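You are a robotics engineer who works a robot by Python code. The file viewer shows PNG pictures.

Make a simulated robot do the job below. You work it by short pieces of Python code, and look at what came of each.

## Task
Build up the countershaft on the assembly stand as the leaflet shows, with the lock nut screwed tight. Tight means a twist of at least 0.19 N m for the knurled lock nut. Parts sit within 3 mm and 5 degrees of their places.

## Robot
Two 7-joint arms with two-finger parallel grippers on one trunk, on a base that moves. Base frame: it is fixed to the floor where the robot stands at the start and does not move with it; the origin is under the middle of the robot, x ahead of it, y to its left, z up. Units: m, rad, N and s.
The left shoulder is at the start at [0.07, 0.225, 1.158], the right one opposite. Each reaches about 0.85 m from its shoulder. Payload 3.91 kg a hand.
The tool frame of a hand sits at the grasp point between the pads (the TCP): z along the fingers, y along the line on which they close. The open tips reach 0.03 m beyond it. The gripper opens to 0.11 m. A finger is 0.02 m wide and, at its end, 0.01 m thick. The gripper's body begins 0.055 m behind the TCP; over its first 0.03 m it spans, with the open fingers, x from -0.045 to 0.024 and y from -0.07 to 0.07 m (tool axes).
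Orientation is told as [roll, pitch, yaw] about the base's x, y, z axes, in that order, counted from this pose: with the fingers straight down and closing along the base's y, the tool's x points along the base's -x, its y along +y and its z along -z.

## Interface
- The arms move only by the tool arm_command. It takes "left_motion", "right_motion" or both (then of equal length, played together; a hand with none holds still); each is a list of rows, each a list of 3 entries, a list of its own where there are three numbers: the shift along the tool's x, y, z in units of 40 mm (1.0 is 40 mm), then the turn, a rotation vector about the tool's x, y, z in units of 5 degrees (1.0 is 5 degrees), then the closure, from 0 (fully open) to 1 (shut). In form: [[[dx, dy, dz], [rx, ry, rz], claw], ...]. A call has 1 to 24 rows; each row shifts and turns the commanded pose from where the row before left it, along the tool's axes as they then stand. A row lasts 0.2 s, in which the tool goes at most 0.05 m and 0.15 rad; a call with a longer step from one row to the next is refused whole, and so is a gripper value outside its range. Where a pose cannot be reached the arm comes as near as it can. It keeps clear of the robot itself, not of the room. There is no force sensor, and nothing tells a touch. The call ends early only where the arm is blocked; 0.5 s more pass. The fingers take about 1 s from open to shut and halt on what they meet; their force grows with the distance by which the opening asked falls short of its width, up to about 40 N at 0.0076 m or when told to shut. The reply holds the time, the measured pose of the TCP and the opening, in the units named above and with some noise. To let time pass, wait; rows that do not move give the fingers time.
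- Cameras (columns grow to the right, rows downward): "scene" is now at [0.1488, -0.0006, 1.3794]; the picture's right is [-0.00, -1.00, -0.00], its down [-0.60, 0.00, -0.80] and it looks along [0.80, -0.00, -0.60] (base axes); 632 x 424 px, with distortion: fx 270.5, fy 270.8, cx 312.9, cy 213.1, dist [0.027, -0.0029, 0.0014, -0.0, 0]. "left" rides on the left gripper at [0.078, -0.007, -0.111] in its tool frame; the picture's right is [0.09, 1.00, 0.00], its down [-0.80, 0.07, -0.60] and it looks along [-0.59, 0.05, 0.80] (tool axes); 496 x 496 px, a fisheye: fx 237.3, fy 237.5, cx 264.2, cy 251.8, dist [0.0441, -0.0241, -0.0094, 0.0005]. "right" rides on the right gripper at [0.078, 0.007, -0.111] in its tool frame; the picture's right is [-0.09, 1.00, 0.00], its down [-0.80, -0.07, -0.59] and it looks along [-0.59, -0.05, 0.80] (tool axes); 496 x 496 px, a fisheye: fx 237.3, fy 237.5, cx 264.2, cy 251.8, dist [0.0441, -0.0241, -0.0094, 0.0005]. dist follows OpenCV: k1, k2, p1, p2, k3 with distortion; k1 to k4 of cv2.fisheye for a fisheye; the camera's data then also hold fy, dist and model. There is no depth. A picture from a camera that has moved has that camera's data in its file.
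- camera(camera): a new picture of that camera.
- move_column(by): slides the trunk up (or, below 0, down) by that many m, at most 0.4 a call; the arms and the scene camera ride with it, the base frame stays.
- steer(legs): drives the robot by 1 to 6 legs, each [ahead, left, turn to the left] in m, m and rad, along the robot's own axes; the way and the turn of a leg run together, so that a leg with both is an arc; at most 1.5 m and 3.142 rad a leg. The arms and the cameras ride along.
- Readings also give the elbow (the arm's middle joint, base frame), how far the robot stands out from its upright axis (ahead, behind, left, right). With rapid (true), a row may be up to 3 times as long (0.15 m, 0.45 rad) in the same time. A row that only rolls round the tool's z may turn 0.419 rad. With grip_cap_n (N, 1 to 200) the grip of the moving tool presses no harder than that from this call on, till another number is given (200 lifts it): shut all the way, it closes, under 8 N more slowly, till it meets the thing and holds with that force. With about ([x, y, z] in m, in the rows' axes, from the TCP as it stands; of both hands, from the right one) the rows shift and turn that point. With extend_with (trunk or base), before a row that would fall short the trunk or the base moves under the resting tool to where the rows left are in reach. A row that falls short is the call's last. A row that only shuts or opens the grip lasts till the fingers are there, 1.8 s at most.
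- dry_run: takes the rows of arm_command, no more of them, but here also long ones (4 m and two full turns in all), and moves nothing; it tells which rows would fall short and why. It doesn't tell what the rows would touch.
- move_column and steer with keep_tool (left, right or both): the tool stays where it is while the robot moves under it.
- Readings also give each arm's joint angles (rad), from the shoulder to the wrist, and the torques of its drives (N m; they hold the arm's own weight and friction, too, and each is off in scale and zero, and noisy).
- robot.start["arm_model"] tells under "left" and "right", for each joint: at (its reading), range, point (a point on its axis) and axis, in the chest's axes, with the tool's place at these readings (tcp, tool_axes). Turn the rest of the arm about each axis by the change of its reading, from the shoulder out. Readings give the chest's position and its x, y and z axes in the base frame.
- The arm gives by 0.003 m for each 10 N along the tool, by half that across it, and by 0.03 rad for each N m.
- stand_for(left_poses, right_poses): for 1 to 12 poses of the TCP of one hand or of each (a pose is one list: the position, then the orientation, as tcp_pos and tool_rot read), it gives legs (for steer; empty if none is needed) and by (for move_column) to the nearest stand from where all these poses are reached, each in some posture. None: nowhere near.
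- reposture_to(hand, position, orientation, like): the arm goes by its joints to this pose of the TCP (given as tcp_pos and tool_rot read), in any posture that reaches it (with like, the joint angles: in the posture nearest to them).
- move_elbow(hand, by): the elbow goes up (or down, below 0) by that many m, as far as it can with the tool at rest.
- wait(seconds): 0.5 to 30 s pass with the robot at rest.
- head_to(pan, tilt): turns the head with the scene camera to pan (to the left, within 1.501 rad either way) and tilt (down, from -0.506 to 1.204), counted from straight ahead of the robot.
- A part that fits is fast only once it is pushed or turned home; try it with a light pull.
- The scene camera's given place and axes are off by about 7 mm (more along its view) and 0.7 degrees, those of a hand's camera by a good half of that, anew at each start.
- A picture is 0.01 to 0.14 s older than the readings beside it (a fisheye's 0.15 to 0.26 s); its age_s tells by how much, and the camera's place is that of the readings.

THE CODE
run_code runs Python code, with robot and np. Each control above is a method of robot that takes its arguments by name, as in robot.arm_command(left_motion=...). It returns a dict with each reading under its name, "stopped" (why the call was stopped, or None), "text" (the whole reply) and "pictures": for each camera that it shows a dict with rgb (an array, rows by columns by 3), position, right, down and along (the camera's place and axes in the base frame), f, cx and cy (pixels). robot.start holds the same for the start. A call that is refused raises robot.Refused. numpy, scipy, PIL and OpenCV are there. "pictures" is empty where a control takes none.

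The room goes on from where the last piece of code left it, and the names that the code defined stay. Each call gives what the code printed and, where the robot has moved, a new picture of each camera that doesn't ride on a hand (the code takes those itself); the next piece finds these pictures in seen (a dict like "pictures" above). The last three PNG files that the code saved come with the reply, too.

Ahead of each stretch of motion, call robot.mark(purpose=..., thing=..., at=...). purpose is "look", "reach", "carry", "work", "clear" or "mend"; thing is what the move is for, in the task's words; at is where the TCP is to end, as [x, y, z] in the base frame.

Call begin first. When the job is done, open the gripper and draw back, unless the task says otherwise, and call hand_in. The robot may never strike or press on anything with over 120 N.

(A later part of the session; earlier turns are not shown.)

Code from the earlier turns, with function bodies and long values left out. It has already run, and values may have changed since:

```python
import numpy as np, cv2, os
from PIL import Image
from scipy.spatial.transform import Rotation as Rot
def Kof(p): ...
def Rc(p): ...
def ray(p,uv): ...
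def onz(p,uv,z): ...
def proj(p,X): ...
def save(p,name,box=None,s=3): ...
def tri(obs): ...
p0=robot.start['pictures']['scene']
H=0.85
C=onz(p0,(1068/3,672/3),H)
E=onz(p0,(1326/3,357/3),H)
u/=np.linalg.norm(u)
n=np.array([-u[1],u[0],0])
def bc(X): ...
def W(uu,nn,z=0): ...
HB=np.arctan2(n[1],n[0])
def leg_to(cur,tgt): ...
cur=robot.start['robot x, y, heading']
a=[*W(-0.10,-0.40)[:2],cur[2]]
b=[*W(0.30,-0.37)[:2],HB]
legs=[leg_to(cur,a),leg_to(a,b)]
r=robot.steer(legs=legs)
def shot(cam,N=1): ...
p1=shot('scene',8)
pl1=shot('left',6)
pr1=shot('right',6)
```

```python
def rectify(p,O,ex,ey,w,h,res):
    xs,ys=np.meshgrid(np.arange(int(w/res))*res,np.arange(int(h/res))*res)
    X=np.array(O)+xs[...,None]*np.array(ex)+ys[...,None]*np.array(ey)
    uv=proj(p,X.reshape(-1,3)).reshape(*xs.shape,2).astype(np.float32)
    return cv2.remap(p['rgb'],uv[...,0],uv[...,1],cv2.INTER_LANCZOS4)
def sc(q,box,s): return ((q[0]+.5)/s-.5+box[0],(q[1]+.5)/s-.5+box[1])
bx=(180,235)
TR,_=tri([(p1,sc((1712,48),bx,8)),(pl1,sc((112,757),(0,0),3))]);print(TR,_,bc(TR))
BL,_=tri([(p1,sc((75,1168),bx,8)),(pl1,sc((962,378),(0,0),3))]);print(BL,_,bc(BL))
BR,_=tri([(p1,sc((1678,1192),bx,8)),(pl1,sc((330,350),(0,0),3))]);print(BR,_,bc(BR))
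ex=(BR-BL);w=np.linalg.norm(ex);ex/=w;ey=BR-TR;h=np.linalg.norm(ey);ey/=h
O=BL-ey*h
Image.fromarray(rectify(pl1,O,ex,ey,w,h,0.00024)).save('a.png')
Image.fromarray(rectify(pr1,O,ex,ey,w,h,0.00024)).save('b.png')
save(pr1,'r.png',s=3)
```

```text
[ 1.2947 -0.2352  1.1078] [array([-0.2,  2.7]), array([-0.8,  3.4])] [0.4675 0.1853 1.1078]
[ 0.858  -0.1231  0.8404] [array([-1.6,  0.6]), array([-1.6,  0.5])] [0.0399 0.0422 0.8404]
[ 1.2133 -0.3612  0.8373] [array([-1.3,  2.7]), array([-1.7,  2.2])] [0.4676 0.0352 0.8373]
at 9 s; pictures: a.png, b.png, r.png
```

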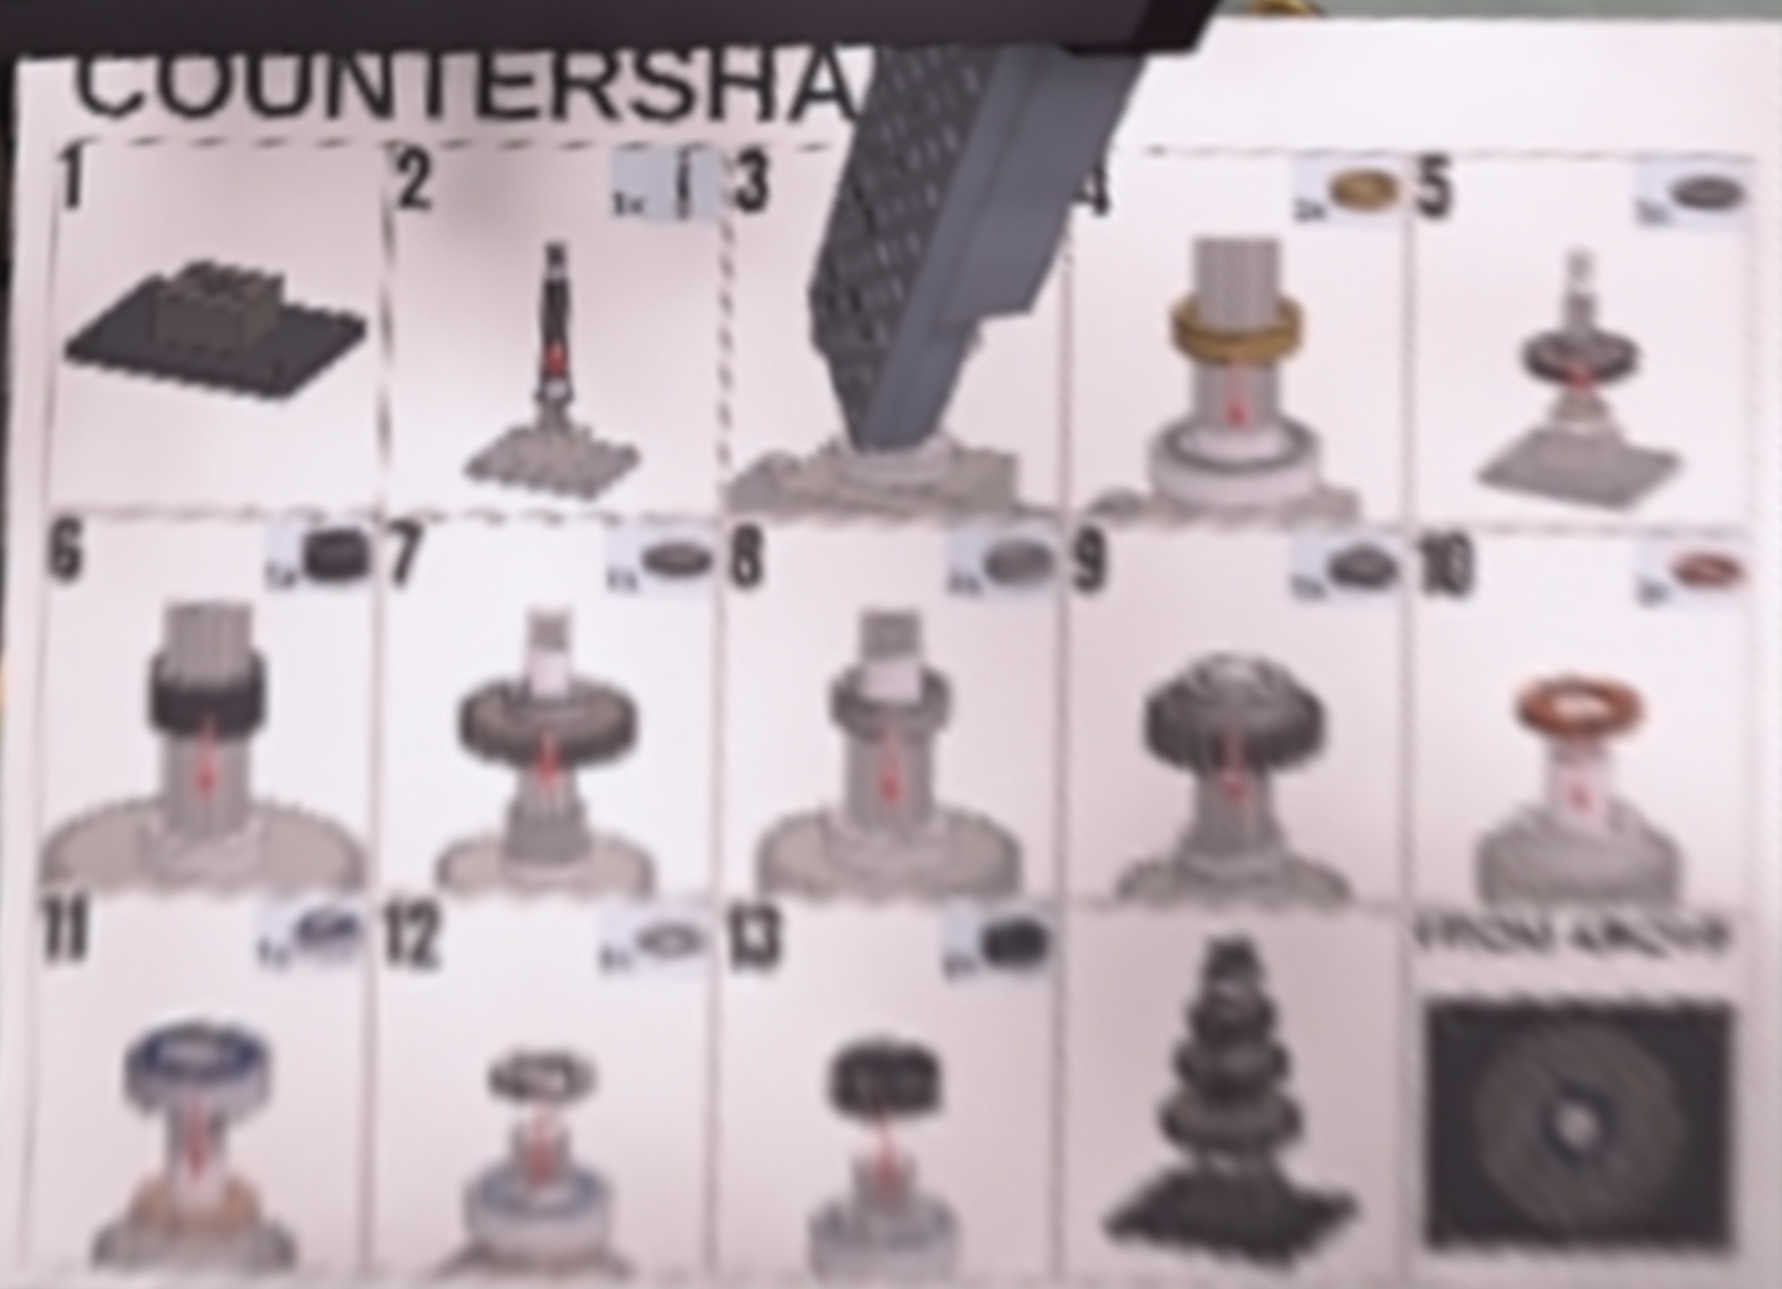

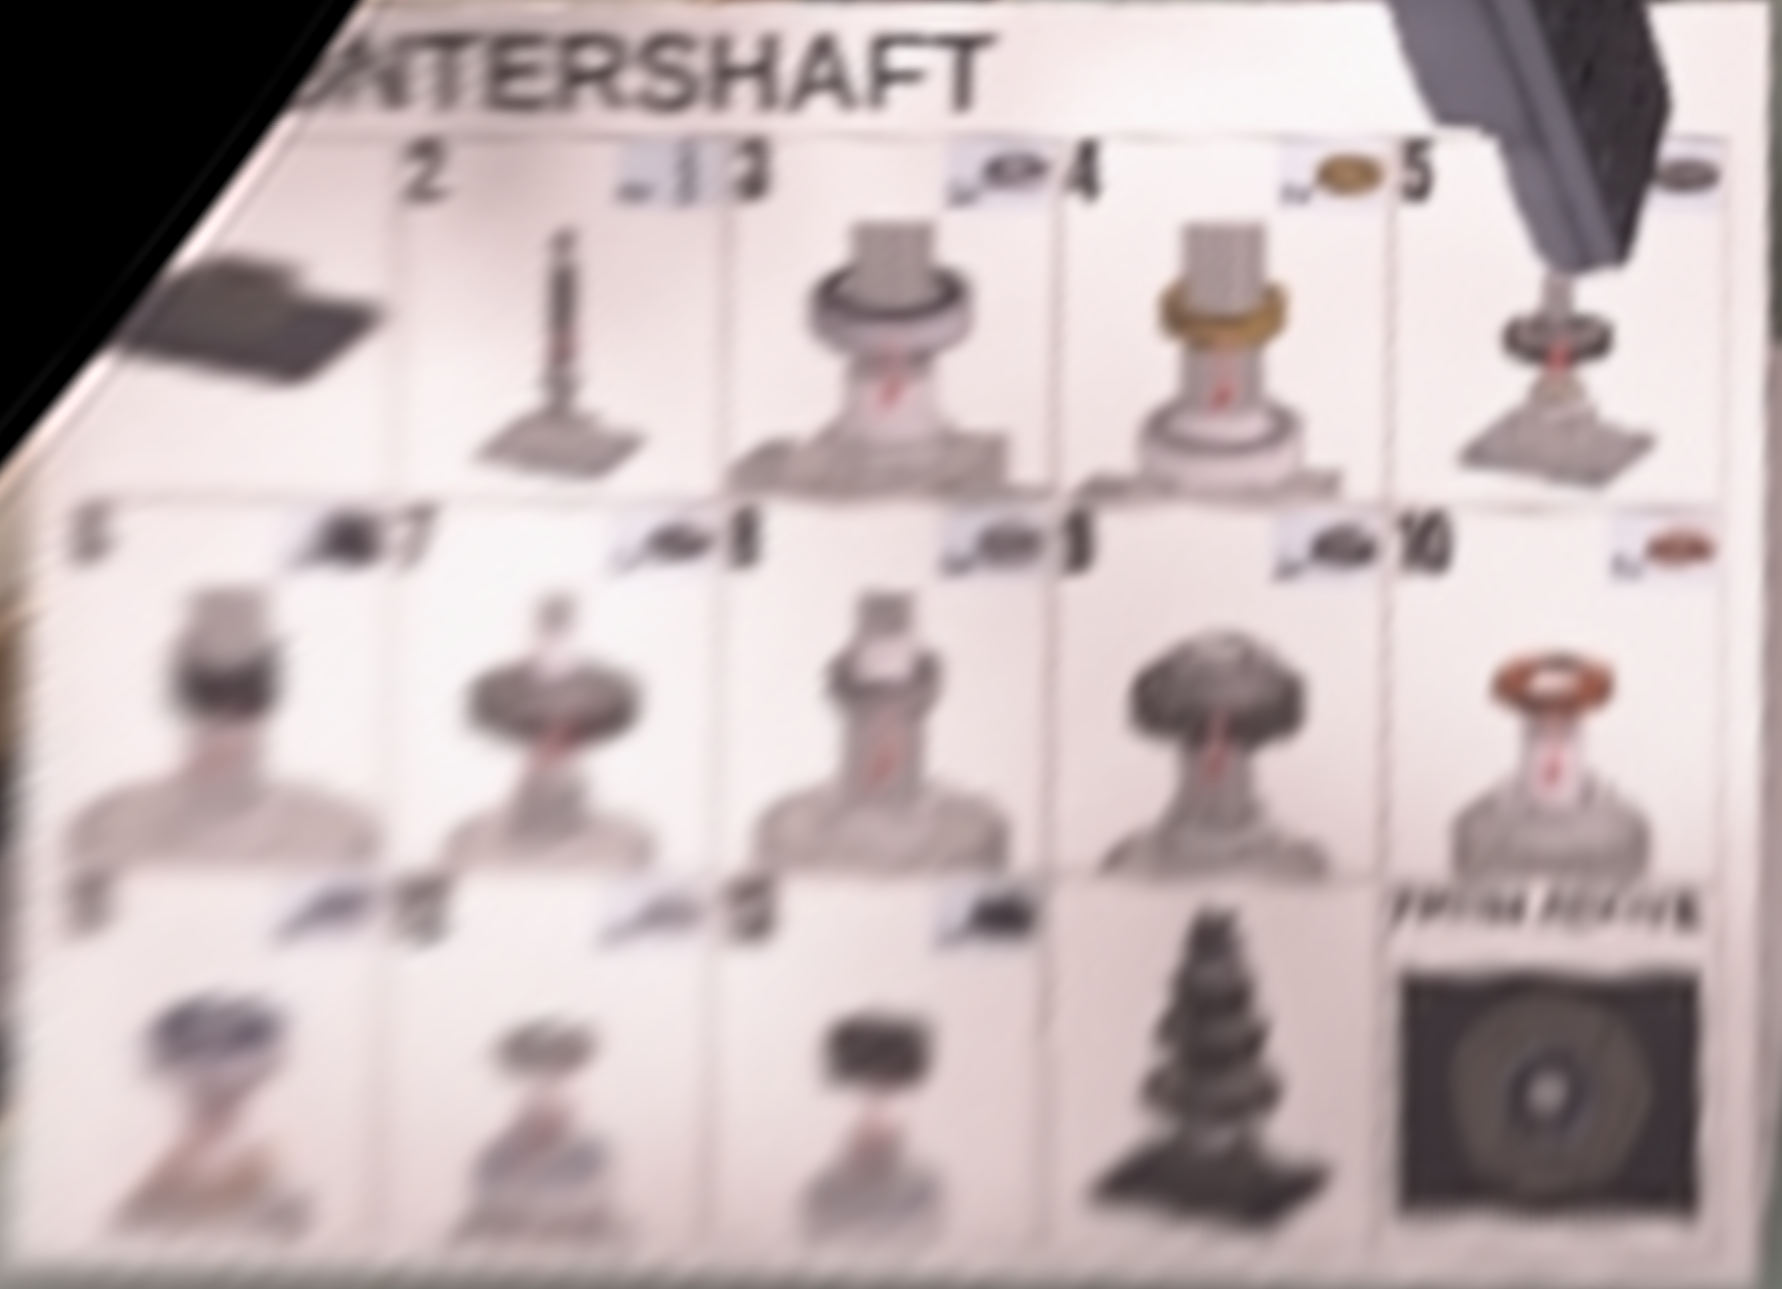

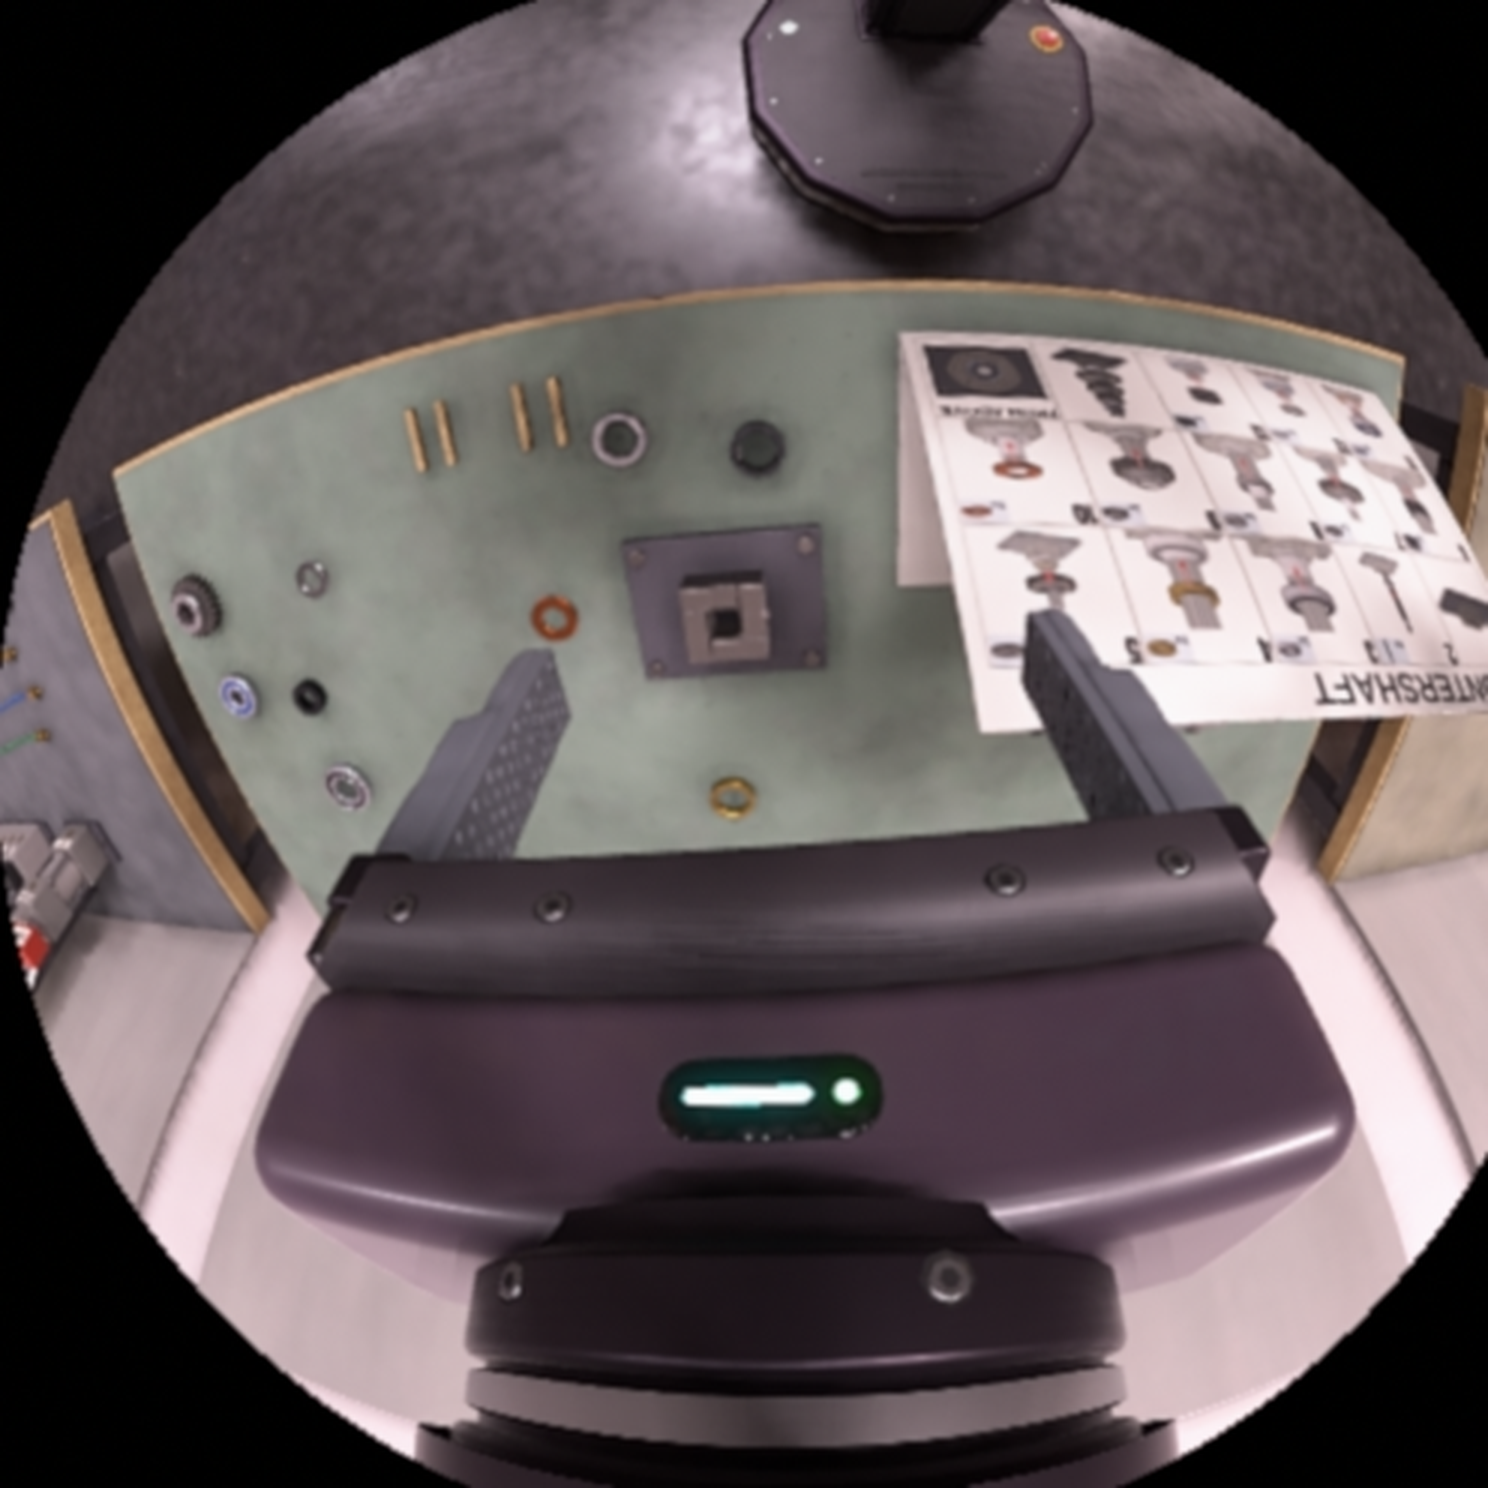

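```python
B=(320,200)
obs={
'brass':((541,296),(733,798)),'copper':((955,616),(555,618)),'bspacer':((645,877),(758,448)),'sspacer':((928,928),(619,440)),
'brg1':((1370,350),(348,787)),'nut':((1527,528),(310,696)),'brg2':((1778,555),(238,696)),'washer':((1608,771),(312,578)),
'scr_fl':((515,692),(806,544)),'scr_fr':((822,698),(637,556)),'scr_bl':((459,506),(812,658)),'scr_br':((735,510),(657,667)),
'socket':((645,559),(724,625))}
for k,(a,b) in obs.items():
    X,e=tri([(p1,sc(a,B,6)),(pr1,sc(b,(0,0),3))]); print(k,bc(X),e)
print(bc(onz(p1,[sc((165,165),B,6)],0.85)),bc(onz(p1,[sc((928,155),B,6)],0.85)),bc(onz(pr1,[sc((196,606),(0,0),3)],0.85)))
AM=robot.start['arm_model']
def fk(side,q,full=False):
    m=AM[side]; R=np.eye(3); t=np.zeros(3); pts=[];axs=[]
    for i in range(7):
        a=np.array(m['axis'][i]);a=a/np.linalg.norm(a); p=np.array(m['point'][i])
        pts.append(R@p+t); axs.append(R@a)
        Ri=Rot.from_rotvec(a*(q[i]-m['at'][i])).as_matrix()
        t=R@(p-Ri@p)+t; R=R@Ri
    T=R@np.array(m['tcp'])+t; Rt=R@np.array(m['tool_axes']).T
    return (T,Rt,np.array(pts),np.array(axs)) if full else (T,Rt)
for s in('left','right'):
    T,Rt,pts,axs=fk(s,np.zeros(7),True); print(s,T,Rt,pts,axs,sep='\n')
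r=robot.camera(camera='right'); print(r.keys())
save(pr1,'a.png',(110,180,420,300),6)
```

```text
brass [0.6171 0.4152 0.8661] [array([0.5, 0.8]), array([0.5, 0.9])]
copper [0.7309 0.2155 0.8777] [array([-0.1, -0.1]), array([-0.1, -0.1])]
bspacer [0.5642 0.1056 0.8712] [array([-0.5, -0.5]), array([-0.5, -0.4])]
sspacer [0.658  0.0877 0.8743] [array([-1.1, -0.7]), array([-0.9, -0.6])]
brg1 [0.958  0.3301 0.9226] [array([-0.1, -0. ]), array([-0.1, -0. ])]
nut [0.964  0.2396 0.9112] [array([-0.9, -0.1]), array([-0.5, -0.1])]
brg2 [1.0591 0.2316 0.9062] [array([-1.5,  0. ]), array([-0.8,  0.1])]
washer [0.9311 0.1439 0.89  ] [array([-1.6, -0.3]), array([-1. , -0.1])]
scr_fl [0.5359 0.1778 0.8751] [array([0.1, 0.1]), array([0. , 0.1])]
scr_fr [0.6562 0.1726 0.8821] [array([0., 0.]), array([0. , 0.1])]
scr_bl [0.5373 0.2729 0.8726] [array([0.3, 0.4]), array([0.3, 0.4])]
scr_br [0.6569 0.2645 0.8828] [array([0.3, 0.3]), array([0.3, 0.3])]
socket [0.5982 0.2245 0.9009] [array([0. , 0.1]), array([0. , 0.1])]
[0.4294 0.5458 0.85  ] [0.8914 0.5592 0.85  ] [1.1247 0.1544 0.85  ]
left
[ 0.0689  0.225  -0.8496]
[[-1.     -0.0001  0.0036]
 [-0.0001  1.     -0.0002]
 [-0.0036 -0.0002 -1.    ]]
[[ 0.0658  0.1552  0.0004]
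 [ 0.0658  0.2252  0.0004]
 [ 0.0661  0.2252 -0.0896]
 [ 0.0869  0.2251 -0.2995]
 [ 0.0679  0.2251 -0.5846]
 [ 0.0681  0.2251 -0.6596]
 [ 0.0684  0.2251 -0.7146]]
[[ 0.     -1.      0.0002]
 [ 1.     -0.      0.0037]
 [-0.0037  0.0003  1.    ]
 [ 0.     -1.      0.0003]
 [ 1.      0.0001  0.0036]
 [ 0.0001 -1.      0.0002]
 [-0.0036  0.0002  1.    ]]
right
[ 0.069  -0.2249 -0.8495]
[[-1.      0.0001  0.0037]
 [ 0.0001  1.     -0.0002]
 [-0.0037 -0.0002 -1.    ]]
[[ 0.0658 -0.1548  0.0005]
 [ 0.0658 -0.2248  0.0005]
 [ 0.0661 -0.2248 -0.0894]
 [ 0.0869 -0.2248 -0.2994]
 [ 0.068  -0.2249 -0.5844]
 [ 0.0683 -0.225  -0.6595]
 [ 0.0685 -0.2249 -0.7145]]
[[ 0.     -1.      0.0002]
 [-1.      0.     -0.0038]
 [ 0.0038 -0.0003 -1.    ]
 [-0.0001 -1.      0.0002]
 [-1.      0.0001 -0.0038]
 [-0.0001 -1.      0.0002]
 [ 0.0037 -0.0002 -1.    ]]
dict_keys(['stopped', 'text', 'taken', 'pictures'])
at 9 s; pictures: a.png
```

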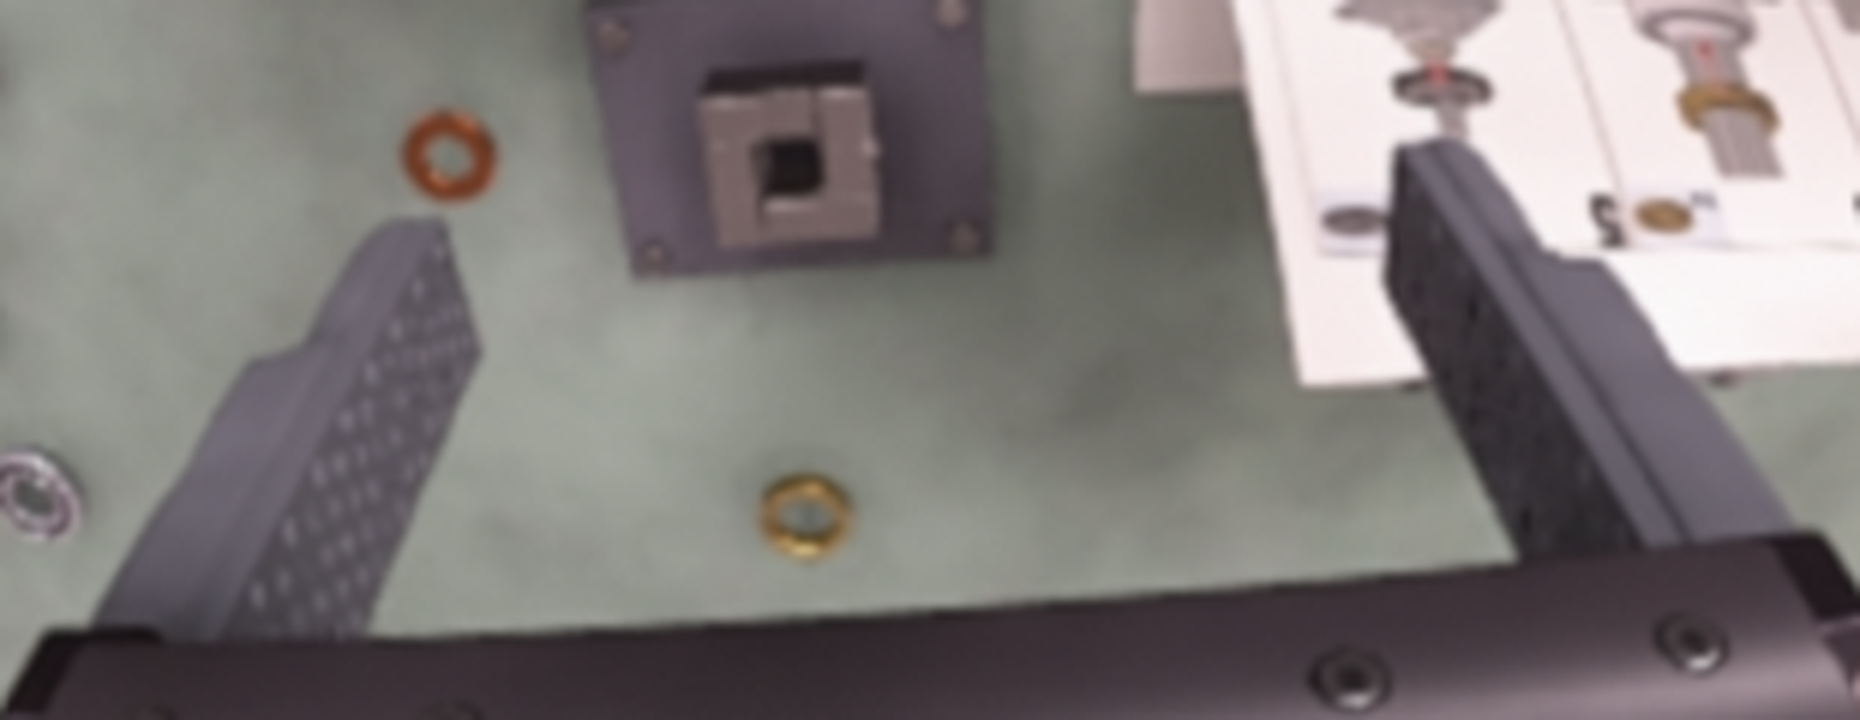

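```python
from scipy.optimize import least_squares
def rodr(a,t):
    K=np.array([[0,-a[2],a[1]],[a[2],0,-a[0]],[-a[1],a[0],0]]); return np.eye(3)+np.sin(t)*K+(1-np.cos(t))*K@K
_M={s:(np.array([np.array(a)/np.linalg.norm(a) for a in AM[s]['axis']]),np.array(AM[s]['point']),np.array(AM[s]['at']),np.array(AM[s]['tcp']),Rot.from_matrix(np.array(AM[s]['tool_axes']).T).as_matrix(),np.array(AM[s]['range'])) for s in('left','right')}
def fk(side,q,full=False):
    A,P,at,tcp,Ra,rg=_M[side]; R=np.eye(3); t=np.zeros(3); pts=[];axs=[]
    for i in range(7):
        pts.append(R@P[i]+t); axs.append(R@A[i]); Ri=rodr(A[i],q[i]-at[i]); t=R@(P[i]-Ri@P[i])+t; R=R@Ri
    T=R@tcp+t; Rt=R@Ra
    return (T,Rt,np.array(pts),np.array(axs)) if full else (T,Rt)
def logR(R): return cv2.Rodrigues(R)[0].ravel()
def ik(side,T,R,q0,it=60,mg=0.03,null=0.0):
    rg=_M[side][5]; lo=rg[:,0]+mg; hi=rg[:,1]-mg; q=np.clip(np.array(q0,float),lo,hi)
    for i in range(it):
        t,r,P,A=fk(side,q,True); e=np.r_[T-t,0.25*logR(R@r.T)]
        if np.linalg.norm(e)<2e-4 and (null==0 or i>it*0.6): break
        J=np.vstack([np.cross(A,t-P).T,0.25*A.T]); w=np.ones(7)
        for k in range(3):
            Jw=J*w; Ji=Jw.T@np.linalg.inv(Jw@Jw.T+1e-4*np.eye(6)); dq=Ji@e
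            if null and i<it*0.6:
                g=-((q-(lo+hi)/2)/((hi-lo)/2))**5*null; dq=dq+w*((np.eye(7)-Ji@Jw)@g)
            bad=((q<=lo+1e-6)&(dq<0))|((q>=hi-1e-6)&(dq>0))
            if not bad.any(): break
            w[bad]=0
        dq*=min(1,0.35/max(1e-9,np.abs(dq).max())); q=np.clip(q+dq,lo,hi)
    t,r=fk(side,q); return q,np.linalg.norm(np.r_[T-t,0.25*logR(R@r.T)])
# tool orientation in bench axes (u,n,z): az = direction the fingers point (0=+n, + to the left), tilt from down, top: camera on the upper/far side
def Rtool(az,tilt,top):
    az=np.radians(az);th=np.radians(tilt); d=np.array([-np.sin(az),np.cos(az),0]); zz=np.array([0,0,1.])
    z=d*np.sin(th)-zz*np.cos(th); x=d*np.cos(th)+zz*np.sin(th)
    if not top: x=-x
    return np.array([x,np.cross(z,x),z]).T
B2C=np.array([[0,1,0],[-1,0,0],[0,0,1.]])
def ikb(side,P,R,base,q0=None,**k):
    T=B2C@(np.array(P)-np.array(base)); return ik(side,T,B2C@R,q0,**k)
seedsR=[robot.start['right_joint angles'],[0.3,0.8,-0.3,1.5,0,0,0],[0.5,1.4,0.3,1.3,-0.5,0,0],[0,0.3,0,1.6,0,0,0],[0.6,0.5,0.5,1.2,0,-0.5,0]]
def feas(side,P,R,base):
    best=None
    for s in seedsR:
        q,e=ikb(side,P,R,base,s,null=0.1)
        if e<1e-3:
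            el=B2C.T@fk(side,q,True)[2][3]+base
            return q,el
    return None
for base in ([0.55,-0.28,1.26],[0.55,-0.28,1.16]):
    base=np.array(base); print(base)
    tests={'shaft':((0.36,0.35,0.88),Rtool(90,45,1)),'ins0':((0.6,0.235,1.0),Rtool(0,45,0)),'ins90':((0.6,0.235,1.0),Rtool(90,45,0)),
    'brg1':((1.0,0.39,0.865),Rtool(-10,60,1)),'brass':((0.62,0.43,0.865),Rtool(25,60,1)),'big':((0.88,0.56,0.865),Rtool(0,60,1)),'mid':((0.43,0.545,0.865),Rtool(25,60,1)),
    'bsp':((0.565,0.11,0.865),Rtool(70,60,1)),'ssp':((0.665,0.095,0.865),Rtool(70,60,1)),
    'top45':((0.6,0.235,1.1),Rtool(45,60,1)),'bot45':((0.6,0.235,0.9),Rtool(45,60,1)),
    'vtop':((0.6,0.235,1.11),Rtool(0,0,0)),'vtop1':((0.6,0.235,1.11),Rtool(0,0,1)),'small':((1.125,0.155,0.87),Rtool(0,0,1)),'blue':((1.12,0.26,0.87),Rtool(0,0,1)),'nut':((1.02,0.28,0.87),Rtool(0,0,1))}
    for k,(P,R) in tests.items(): print(k,feas('right',P,R,base))
```

```text
[ 0.55 -0.28  1.26]
shaft None
ins0 (array([ 0.5011,  0.4125, -1.0324,  2.0156,  0.6963, -1.5081,  0.3862]), array([ 0.8793, -0.069 ,  1.0189]))
ins90 (array([ 1.1471,  0.7279, -1.1737,  1.5777, -1.1266,  0.2553,  0.789 ]), array([0.9606, 0.0047, 1.1713]))
brg1 (array([ 0.6856,  0.9719, -1.1268,  1.1924,  0.015 , -0.3257, -1.7328]), array([ 1.0124, -0.0906,  1.124 ]))
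brass (array([ 0.9542,  0.45  , -1.4397,  1.0934, -0.0558, -0.2682, -1.8906]), array([0.8874, 0.0153, 1.1023]))
big None
mid None
bsp (array([ 0.6463,  0.9563, -1.4453,  1.9487, -0.1851, -0.0324, -2.3699]), array([ 1.0084, -0.0978,  1.1114]))
ssp (array([ 0.5213,  1.2288, -1.3384,  1.9912, -0.188 ,  0.1972, -2.4231]), array([ 1.0509, -0.1506,  1.1599]))
top45 (array([ 0.9062,  0.9457, -0.9094,  2.1534, -0.7553, -0.4103, -1.6334]), array([ 1.0088, -0.058 ,  1.1546]))
bot45 (array([ 0.6657,  0.8844, -1.2832,  1.8574, -0.1222, -0.3   , -2.1365]), array([ 0.9947, -0.0826,  1.1033]))
vtop None
vtop1 (array([ 2.181 ,  0.1898, -2.1024,  1.4733, -1.236 ,  0.6364, -0.3424]), array([0.8144, 0.0351, 1.4238]))
small (array([-1.0765,  2.2209,  0.0127,  1.2888, -0.4762,  0.5481, -1.1155]), array([ 1.0134, -0.045 ,  1.3298]))
blue (array([ 1.4182,  0.6877, -2.2649,  0.3805, -1.0864,  0.6588, -1.6672]), array([0.9533, 0.0228, 1.212 ]))
nut (array([ 1.4043,  0.776 , -1.802 ,  0.7317, -1.2495,  0.1742, -1.5732]), array([0.971 , 0.0098, 1.219 ]))
[ 0.55 -0.28  1.16]
shaft (array([ 1.4973, -0.2633, -2.1054,  0.459 , -0.4032,  0.8278, -1.8002]), array([0.6801, 0.0695, 1.1304]))
ins0 (array([ 0.5577,  0.2941, -0.7765,  2.1179,  0.2493, -1.7584,  0.5734]), array([ 0.8483, -0.0471,  0.9216]))
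ins90 (array([-0.9577,  2.4754,  0.7718,  1.7629, -0.239 ,  0.6756,  1.4625]), array([ 0.9492, -0.0065,  1.2902]))
brg1 (array([-1.1219,  2.5356, -0.0013,  1.4394,  0.2103, -0.4367, -0.505 ]), array([0.9457, 0.0162, 1.2504]))
brass (array([ 1.0548,  0.5702, -1.3282,  1.3438, -0.2689, -0.4064, -1.8166]), array([0.9204, 0.0174, 1.0358]))
big (array([ 1.2381,  0.4077, -1.403 ,  0.4483, -0.2593, -0.0738, -1.7104]), array([0.8756, 0.0549, 1.0722]))
mid None
bsp (array([ 0.6238,  1.051 , -1.1586,  2.1916, -0.4288, -0.13  , -2.1919]), array([ 1.026 , -0.1109,  1.0317]))
ssp (array([ 0.3865,  1.3907, -0.9575,  2.2424, -0.3523,  0.1549, -2.2438]), array([ 1.067 , -0.177 ,  1.1003]))
top45 (array([ 1.2612,  0.9205, -0.92  ,  2.1483, -1.0079, -0.2863, -1.3278]), array([ 1.0039, -0.0253,  1.1136]))
bot45 (array([ 0.7298,  0.9518, -1.0757,  2.0551, -0.4086, -0.4034, -1.9364]), array([ 1.0089, -0.081 ,  1.0269]))
vtop None
vtop1 (array([ 2.4239,  0.0904, -2.2171,  1.3657, -1.2624,  0.9377, -0.4365]), array([ 0.7859, -0.0085,  1.3795]))
small (array([-0.7077,  2.2113, -0.0809,  1.3993, -0.7427,  0.6036, -1.2513]), array([ 1.0163, -0.0839,  1.2833]))
blue (array([-1.1096,  2.4729, -0.0103,  0.986 , -0.4518,  0.9083, -0.9842]), array([0.9609, 0.005 , 1.2481]))
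nut (array([-1.0717,  2.501 ,  0.2557,  1.1582, -0.7334,  0.7272, -1.0001]), array([0.95  , 0.0085, 1.2609]))
at 9 s; pictures: none, as the robot has not moved
```

```python
for Hh in (0.83,0.84,0.85):
    print(Hh)
    print(' scene',[bc(x)[:2] for x in onz(p1,[(163,404),sc((20,1218),B,6),sc((1850,1250),B,6)],Hh)], 'back',[bc(x)[:2] for x in onz(p1,[sc((20,68),B,6),sc((1360,66),B,6)],Hh)])
    print(' right',[bc(x)[:2] for x in onz(pr1,[sc(q,(0,0),3) for q in[(1402,361),(900,290),(116,477)]],Hh)])
    print(' left',[bc(x)[:2] for x in onz(pl1,[sc(q,(0,0),3) for q in[(1032,331),(600,284),(100,375)]],Hh)])
    print(' p0',[bc(x)[:2] for x in onz(p0,[(1068/3,672/3),(1326/3,357/3),(641/3,520/3)],Hh)])
d=robot.dry_run(right_motion=[[[0,0,0.5],[0,0,0],0]]); print(d)
```

```text
0.83
 scene [array([0.0022, 0.005 ]), array([0.329 , 0.0069]), array([0.9397, 0.0103])] back [array([0.3451, 0.6718]), array([1.2361, 0.6804])]
 right [array([-0.0062,  0.008 ]), array([0.4578, 0.0052]), array([ 1.2086, -0.003 ])]
 left [array([-0.0056,  0.0019]), array([0.2664, 0.001 ]), array([ 0.7497, -0.0001])]
 p0 [array([0.0235, 0.0091]), array([1.2663, 0.0091]), array([0.0082, 0.6607])]
0.84
 scene [array([0.007 , 0.0016]), array([0.3287, 0.0035]), array([0.93  , 0.0069])] back [array([0.3446, 0.6581]), array([1.2219, 0.6666])]
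 right [array([0.004, 0.008]), array([0.4593, 0.0052]), array([ 1.1959, -0.0028])]
 left [array([-0.0023,  0.0019]), array([0.2638, 0.0011]), array([0.7369, 0.    ])]
 p0 [array([0.0117, 0.0045]), array([1.232 , 0.0045]), array([-0.0033,  0.6443])]
0.85
 scene [array([ 0.0117, -0.0017]), array([0.3284, 0.0001]), array([0.9203, 0.0034])] back [array([0.344 , 0.6445]), array([1.2076, 0.6529])]
 right [array([0.0142, 0.008 ]), array([0.4607, 0.0052]), array([ 1.1831, -0.0026])]
 left [array([0.0009, 0.002 ]), array([0.2613, 0.0011]), array([0.7241, 0.0001])]
 p0 [array([0., 0.]), array([ 1.1976, -0.    ]), array([-0.0148,  0.6279])]
{'stopped': None, 'text': 'every row is in reach', 'every row is in reach': '', 'pictures': {}}
at 9 s; pictures: scene
```

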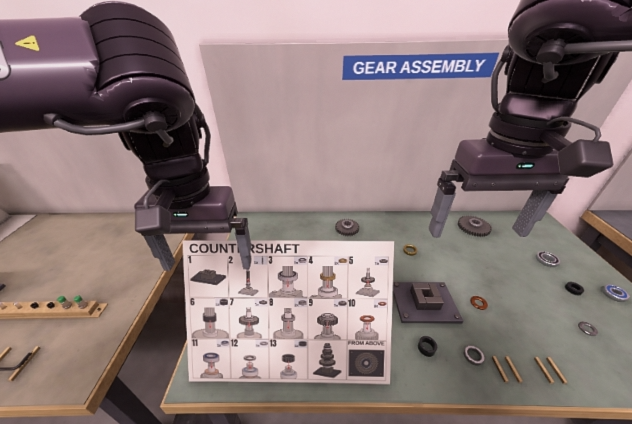

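```python
def stance(uu,nn,hd,z):
    a=np.radians(hd); f=np.array([-np.sin(a),np.cos(a),0]); l=np.array([-np.cos(a),-np.sin(a),0])
    return np.array([uu,nn,z]),np.array([f,l,[0,0,1.]]).T
def iks(side,P,R,st,q0,**k): return ik(side,st[1].T@(np.array(P)-st[0]),st[1].T@R,q0,**k)
def spheres(side,q,st):
    T,R,P,A=fk(side,q,True); T=st[1]@T+st[0]; R=st[1]@R; P=P@st[1].T+st[0]; S=[]
    for t in np.linspace(0,1,5): S.append([*(P[1]+(P[3]-P[1])*t),0.065])
    for t in np.linspace(0,1,8): S.append([*(P[3]+(P[4]-P[3])*t),0.058])
    S.append([*P[5],0.052]);S.append([*(T-0.13*R[:,2]),0.05])
    for y in(-.055,0,.055): S.append([*(T+R@[-0.01,y,-0.085]),0.036])
    S.append([*(T+R@[0.075,0,-0.12]),0.03])
    return np.array(S)
LP=np.array([[a,0.04+0.145*t,0.84+0.268*t] for a in np.linspace(0.04,0.468,30) for t in np.linspace(0,1,20)])
SP=np.array([[0.6,0.235,z] for z in np.linspace(0.88,1.09,15)])
def clear(side,q,st,shaft=True,nsph=None):
    S=spheres(side,q,st)
    dl=(np.linalg.norm(S[:,None,:3]-LP[None],axis=2).min(1)-S[:,3]).min()
    ds=(np.linalg.norm(S[:nsph,None,:3]-SP[None],axis=2).min(1)-S[:nsph,3]-0.015).min() if shaft else 9
    dt=(S[:14,2]-S[:14,3]-0.845).min()
    return dl,ds,dt
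seeds2=[[0.7,0.9,-1.2,1.5,0,-0.3,-2],[1.2,0.9,-1.5,1.2,-.5,0,-1.5],[0.3,0.8,-0.5,1.5,0.3,-.5,-2]]
def best(P,opts,st,shaft=True):
    b=None
    for o in opts:
        for s in seeds2[:2]:
            s=list(s); 
            if not o[2]: s[6]=1.0
            q,e=iks('right',P,Rtool(*o),st,s,null=0.1,it=40)
            if e<1e-3:
                c=clear('right',q,st,shaft); rg=_M['right'][5]; m=np.minimum(q-rg[:,0],rg[:,1]-q).min()
                scv=min(min(c),m*0.15)
                if b is None or scv>b[0]: b=(scv,o,np.round(c,3),np.round(q,2))
                break
    return b
import time
for st_ in [(0.70,-0.285,35,1.22),(0.76,-0.285,45,1.22),(0.66,-0.285,45,1.22),(0.80,-0.285,60,1.22)]:
    st=stance(*st_); print(st_)
    azs=(-20,0,20,40,55,70,90)
    print(' shaft',best((0.35,0.35,0.88),[(90,t,1) for t in(35,45)],st,False))
    print(' ins',best((0.6,0.235,1.0),[(a,45,0) for a in(0,90)],st,False))
    for k,P in dict(brg1=(1.0,.39,.865),brass=(.62,.43,.865),big=(.88,.56,.865),mid=(.43,.545,.865),bsp=(.565,.11,.865),ssp=(.665,.095,.865)).items():
        print(' ',k,best(P,[(a,60,1) for a in azs],st))
    for k,P in dict(top=(.6,.235,1.11),bot=(.6,.235,.9)).items(): print(' ',k,best(P,[(a,60,1) for a in (30,50,70)],st,False))
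    for k,P in dict(vtop=(.6,.235,1.11),small=(1.125,.155,.87),cu=(.73,.22,.87)).items(): print(' ',k,best(P,[(a,0,1) for a in (0,50)],st,False))
```

```text
(0.7, -0.285, 35, 1.22)
 shaft (np.float64(0.10013992726189772), (90, 45, 1), array([0.1  , 9.   , 0.117]), array([ 1.27,  0.34, -1.47,  0.75, -0.7 ,  0.26, -2.14]))
 ins (np.float64(0.06723672212141096), (90, 45, 0), array([0.15 , 9.   , 0.237]), array([ 0.95,  1.39, -1.01,  2.07, -0.83,  0.14,  1.27]))
  brg1 (np.float64(0.063097281742853), (90, 60, 1), array([0.422, 0.348, 0.063]), array([ 0.53,  1.33, -1.38,  0.59,  0.24,  1.53, -2.02]))
  brass (np.float64(0.06309745573127223), (55, 60, 1), array([0.264, 0.066, 0.063]), array([ 0.71,  1.14, -1.17,  1.47, -0.11, -0.02, -1.89]))
  big (np.float64(0.06309751932843333), (40, 60, 1), array([0.422, 0.318, 0.063]), array([ 0.67,  1.23, -1.13,  0.9 , -0.06,  0.43, -1.78]))
  mid (np.float64(-0.02368620485939449), (40, 60, 1), array([ 0.139, -0.024,  0.063]), array([ 1.16,  0.16, -1.32,  0.17, -0.17,  0.03, -1.86]))
  bsp (np.float64(0.042158404411409764), (70, 60, 1), array([0.12 , 0.065, 0.063]), array([ 0.4 ,  1.22, -1.38,  2.23,  0.32, -0.42, -2.29]))
  ssp (np.float64(0.04066978233188991), (90, 60, 1), array([0.234, 0.116, 0.063]), array([ 0.31,  1.59, -1.35,  2.24,  0.18,  0.15, -2.34]))
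  top (np.float64(0.025939384070129433), (70, 60, 1), array([0.157, 9.   , 0.308]), array([ 0.95,  1.63, -0.87,  2.34, -0.56, -0.06, -1.45]))
  bot (np.float64(0.06466078058621734), (70, 60, 1), array([0.16 , 9.   , 0.098]), array([ 0.54,  1.4 , -1.21,  2.08,  0.01, -0.15, -1.98]))
  vtop (np.float64(0.013581443102986446), (50, 0, 1), array([0.1  , 9.   , 0.311]), array([ 2.39,  0.63, -2.22,  1.73, -1.38,  0.61, -0.89]))
  small (np.float64(0.05183941799400242), (0, 0, 1), array([0.422, 9.   , 0.163]), array([ 0.29,  2.22, -1.49,  1.92, -0.38,  0.3 , -1.02]))
  cu (np.float64(0.012524615395174132), (50, 0, 1), array([0.206, 9.   , 0.163]), array([ 1.32,  1.21, -1.57,  1.94, -1.38, -0.17, -1.12]))
(0.76, -0.285, 45, 1.22)
 shaft (np.float64(0.10622704851918433), (90, 45, 1), array([0.106, 9.   , 0.117]), array([ 1.24,  0.46, -1.42,  0.76, -0.69,  0.21, -2.1 ]))
 ins (np.float64(0.059364905731299177), (90, 45, 0), array([0.15 , 9.   , 0.237]), array([ 0.88,  1.52, -0.98,  2.12, -0.73,  0.09,  1.37]))
  brg1 (np.float64(0.0630905935762488), (40, 60, 1), array([0.43 , 0.356, 0.063]), array([ 0.13,  1.78, -1.62,  1.5 ,  0.97,  0.09, -1.3 ]))
  brass (np.float64(0.06309755889869473), (55, 60, 1), array([0.264, 0.066, 0.063]), array([ 0.6 ,  1.26, -1.13,  1.54, -0.01, -0.1 , -1.79]))
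  big (np.float64(0.06309701965410619), (55, 60, 1), array([0.43 , 0.337, 0.063]), array([ 0.53,  1.34, -1.17,  0.82,  0.14,  0.69, -1.68]))
  mid (np.float64(0.003099023331782212), (40, 60, 1), array([0.166, 0.003, 0.063]), array([ 1.1 ,  0.37, -1.21,  0.37, -0.15, -0.11, -1.86]))
  bsp (np.float64(0.04547766857171096), (55, 60, 1), array([0.102, 0.088, 0.048]), array([ 0.37,  1.02, -1.49,  2.21,  0.87, -0.77, -2.5 ]))
  ssp (np.float64(0.03560204093160306), (90, 60, 1), array([0.234, 0.116, 0.063]), array([ 0.24,  1.6 , -1.37,  2.28,  0.35,  0.03, -2.3 ]))
  top (np.float64(0.019514200240793554), (70, 60, 1), array([0.157, 9.   , 0.308]), array([ 0.91,  1.75, -0.87,  2.38, -0.51, -0.15, -1.35]))
  bot (np.float64(0.05972695481636176), (70, 60, 1), array([0.16 , 9.   , 0.098]), array([ 0.47,  1.47, -1.2 ,  2.12,  0.13, -0.25, -1.92]))
  vtop (np.float64(0.008947001046289215), (50, 0, 1), array([0.1  , 9.   , 0.311]), array([ 2.42,  0.71, -2.27,  1.73, -1.41,  0.59, -0.81]))
  small (np.float64(0.039438081517419586), (0, 0, 1), array([0.43 , 9.   , 0.163]), array([ 0.17,  2.3 , -1.66,  2.05, -0.11,  0.24, -0.87]))
  cu (np.float64(0.010182051980976114), (50, 0, 1), array([0.206, 9.   , 0.163]), array([ 1.17,  1.3 , -1.42,  1.98, -1.4 , -0.19, -1.  ]))
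(0.66, -0.285, 45, 1.22)
 shaft (np.float64(0.11373316349514517), (90, 45, 1), array([0.114, 9.   , 0.117]), array([ 1.12,  0.82, -1.32,  1.2 , -0.68,  0.14, -2.08]))
 ins (np.float64(0.042567105745196086), (90, 45, 0), array([0.15 , 9.   , 0.237]), array([ 0.76,  1.93, -1.07,  2.23, -0.45,  0.32,  1.3 ]))
  brg1 (np.float64(0.06308264597590085), (20, 60, 1), array([0.353, 0.294, 0.063]), array([ 0.04,  1.78, -1.73,  1.45,  1.04, -0.19, -1.05]))
  brass (np.float64(0.06309755025252617), (70, 60, 1), array([0.286, 0.088, 0.063]), array([ 0.51,  1.45, -1.17,  1.45,  0.08,  0.4 , -1.85]))
  big (np.float64(0.06309073097687956), (40, 60, 1), array([0.353, 0.271, 0.063]), array([ 0.33,  1.44, -1.25,  0.83,  0.46,  0.5 , -1.31]))
  mid (np.float64(0.04185833528031554), (55, 60, 1), array([0.2  , 0.042, 0.063]), array([ 0.98,  0.78, -1.22,  0.76, -0.23,  0.14, -1.91]))
  bsp (np.float64(0.03156360154211974), (90, 60, 1), array([0.134, 0.032, 0.063]), array([ 0.26,  1.61, -1.35,  2.25,  0.32,  0.06, -2.26]))
  ssp (np.float64(0.038520284413358086), (90, 60, 1), array([0.234, 0.116, 0.063]), array([ 0.03,  1.81, -1.47,  2.26,  0.62,  0.3 , -2.33]))
  top (np.float64(0.005481234659351885), (70, 60, 1), array([0.157, 9.   , 0.308]), array([ 0.93,  2.24, -1.11,  2.48, -0.17,  0.16, -1.45]))
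  bot (np.float64(0.05039206678517658), (70, 60, 1), array([0.16 , 9.   , 0.098]), array([ 0.29,  1.76, -1.28,  2.18,  0.41, -0.03, -1.92]))
  vtop None
  small (np.float64(0.0560297842553217), (0, 0, 1), array([0.353, 9.   , 0.163]), array([ 0.13,  2.19, -1.87,  1.76,  0.13,  0.43, -0.91]))
  cu (np.float64(0.0400498068470706), (0, 0, 1), array([0.192, 9.   , 0.163]), array([ 0.49,  1.67, -0.88,  2.12, -1.2 , -0.12, -0.33]))
(0.8, -0.285, 60, 1.22)
 shaft (np.float64(0.11585302643269993), (90, 45, 1), array([0.116, 9.   , 0.117]), array([ 1.12,  0.82, -1.29,  0.99, -0.65,  0.13, -2.03]))
 ins (np.float64(0.042137034889023935), (90, 45, 0), array([0.15 , 9.   , 0.237]), array([ 0.74,  1.93, -1.06,  2.23, -0.41,  0.13,  1.5 ]))
  brg1 (np.float64(0.06307446831670527), (0, 60, 1), array([0.405, 0.302, 0.063]), array([-0.08,  1.9 , -1.63,  1.88,  0.84, -0.82, -0.86]))
  brass (np.float64(0.06309744816305762), (90, 60, 1), array([0.317, 0.12 , 0.063]), array([ 0.51,  1.45, -1.19,  1.26,  0.08,  0.65, -1.88]))
  big (np.float64(0.06308211198767688), (40, 60, 1), array([0.405, 0.309, 0.063]), array([ 0.16,  1.63, -1.44,  1.1 ,  0.69,  0.1 , -1.04]))
  mid (np.float64(0.05384504529818397), (55, 60, 1), array([0.212, 0.054, 0.063]), array([ 0.97,  0.8 , -1.16,  0.61, -0.2 ,  0.09, -1.85]))
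  bsp (np.float64(0.040689798947133024), (55, 60, 1), array([0.102, 0.088, 0.045]), array([ 0.21,  1.1 , -1.41,  2.24,  1.13, -0.79, -2.55]))
  ssp (np.float64(0.030809266719273462), (90, 60, 1), array([0.234, 0.116, 0.063]), array([ 0.05,  1.69, -1.45,  2.31,  0.72, -0.01, -2.27]))
  top (np.float64(0.004622788325544813), (70, 60, 1), array([0.157, 9.   , 0.308]), array([ 0.91,  2.17, -1.04,  2.48, -0.27, -0.13, -1.27]))
  bot (np.float64(0.04981998564474599), (70, 60, 1), array([0.16 , 9.   , 0.098]), array([ 0.29,  1.71, -1.25,  2.18,  0.46, -0.3 , -1.82]))
  vtop None
  small (np.float64(0.05688404385070989), (0, 0, 1), array([0.405, 9.   , 0.163]), array([-0.14,  2.19, -1.98,  2.04,  0.47,  0.2 , -0.68]))
  cu (np.float64(0.036505870855801544), (0, 0, 1), array([0.192, 9.   , 0.163]), array([ 0.44,  1.64, -0.8 ,  2.11, -1.22, -0.12, -0.05]))
at 9 s; pictures: none, as the robot has not moved
```

```python
cur=[0.8663,-0.609,1.01]
tgt=[*W(0.68,-0.29)[:2],HB+np.radians(43)]
legs=[leg_to(cur,tgt)];print(legs,tgt)
robot.mark(purpose='reach',thing='shaft',at=[float(x) for x in W(0.35,0.35,0.88)])
r=robot.steer(legs=legs); print(r['stopped'])
r=robot.head_to(pan=-0.70,tilt=0.85); print(r['text'])
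RD=r
p2=shot('scene',8); pr2=shot('right',6); pl2=shot('left',6)
save(p2,'a.png',s=3); save(pr2,'r.png',s=3); save(pl2,'l.png',s=2)
print(bc(np.array([*r['robot x, y, heading'][:2],0])),bc(p2['position']))
```

```text
[[-0.07307859915980881, -0.3775980770871489, 0.7370320647711364]] [np.float64(1.2149558563172305), np.float64(-0.749655181399919), np.float64(1.7470320647711364)]
None
time_s: 13.3
left_tcp_pos: [0.9709, -0.3403, 1.1894]
left_tool_rot: [0.002, 0.003, 1.744]
left_finger_gap: 0.1098
left_joint angles: [2.457, 0.611, -2.056, 1.855, -1.463, 0.689, 2.674]
left_joint torques: [13.54, -2.42, 5.71, -4.25, 0.07, 0.12, -0.02]
left_elbow: [0.7936, -0.5806, 1.4511]
right_tcp_pos: [1.3665, -0.2731, 1.2495]
right_tool_rot: [0.002, -0.001, 1.74]
right_finger_gap: 0.1099
right_joint angles: [-0.379, 2.553, 0.773, 1.773, -1.466, 0.888, 2.403]
right_joint torques: [11.46, 2.9, 4.79, -4.66, 0.05, -0.18, 0.08]
right_elbow: [1.5556, -0.5088, 1.4926]
trunk travel left (down, up): [-0.753, 0.187]
robot x, y, heading: [1.2165, -0.753, 1.737]
stands out: [0.497, 0.265, 0.457, 0.46]
chest position: [1.2109, -0.7449, 1.2581]
chest axes: [[-0.1707, 0.9853, -0.0037], [-0.9853, -0.1707, 0.0002], [-0.0005, 0.0037, 1.0]]
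head pan, tilt: [-0.702, 0.852]
[ 0.6831 -0.292   0.    ] [ 0.6369 -0.1683  1.4599]
at 13 s; pictures: scene, a.png, r.png, l.png
```

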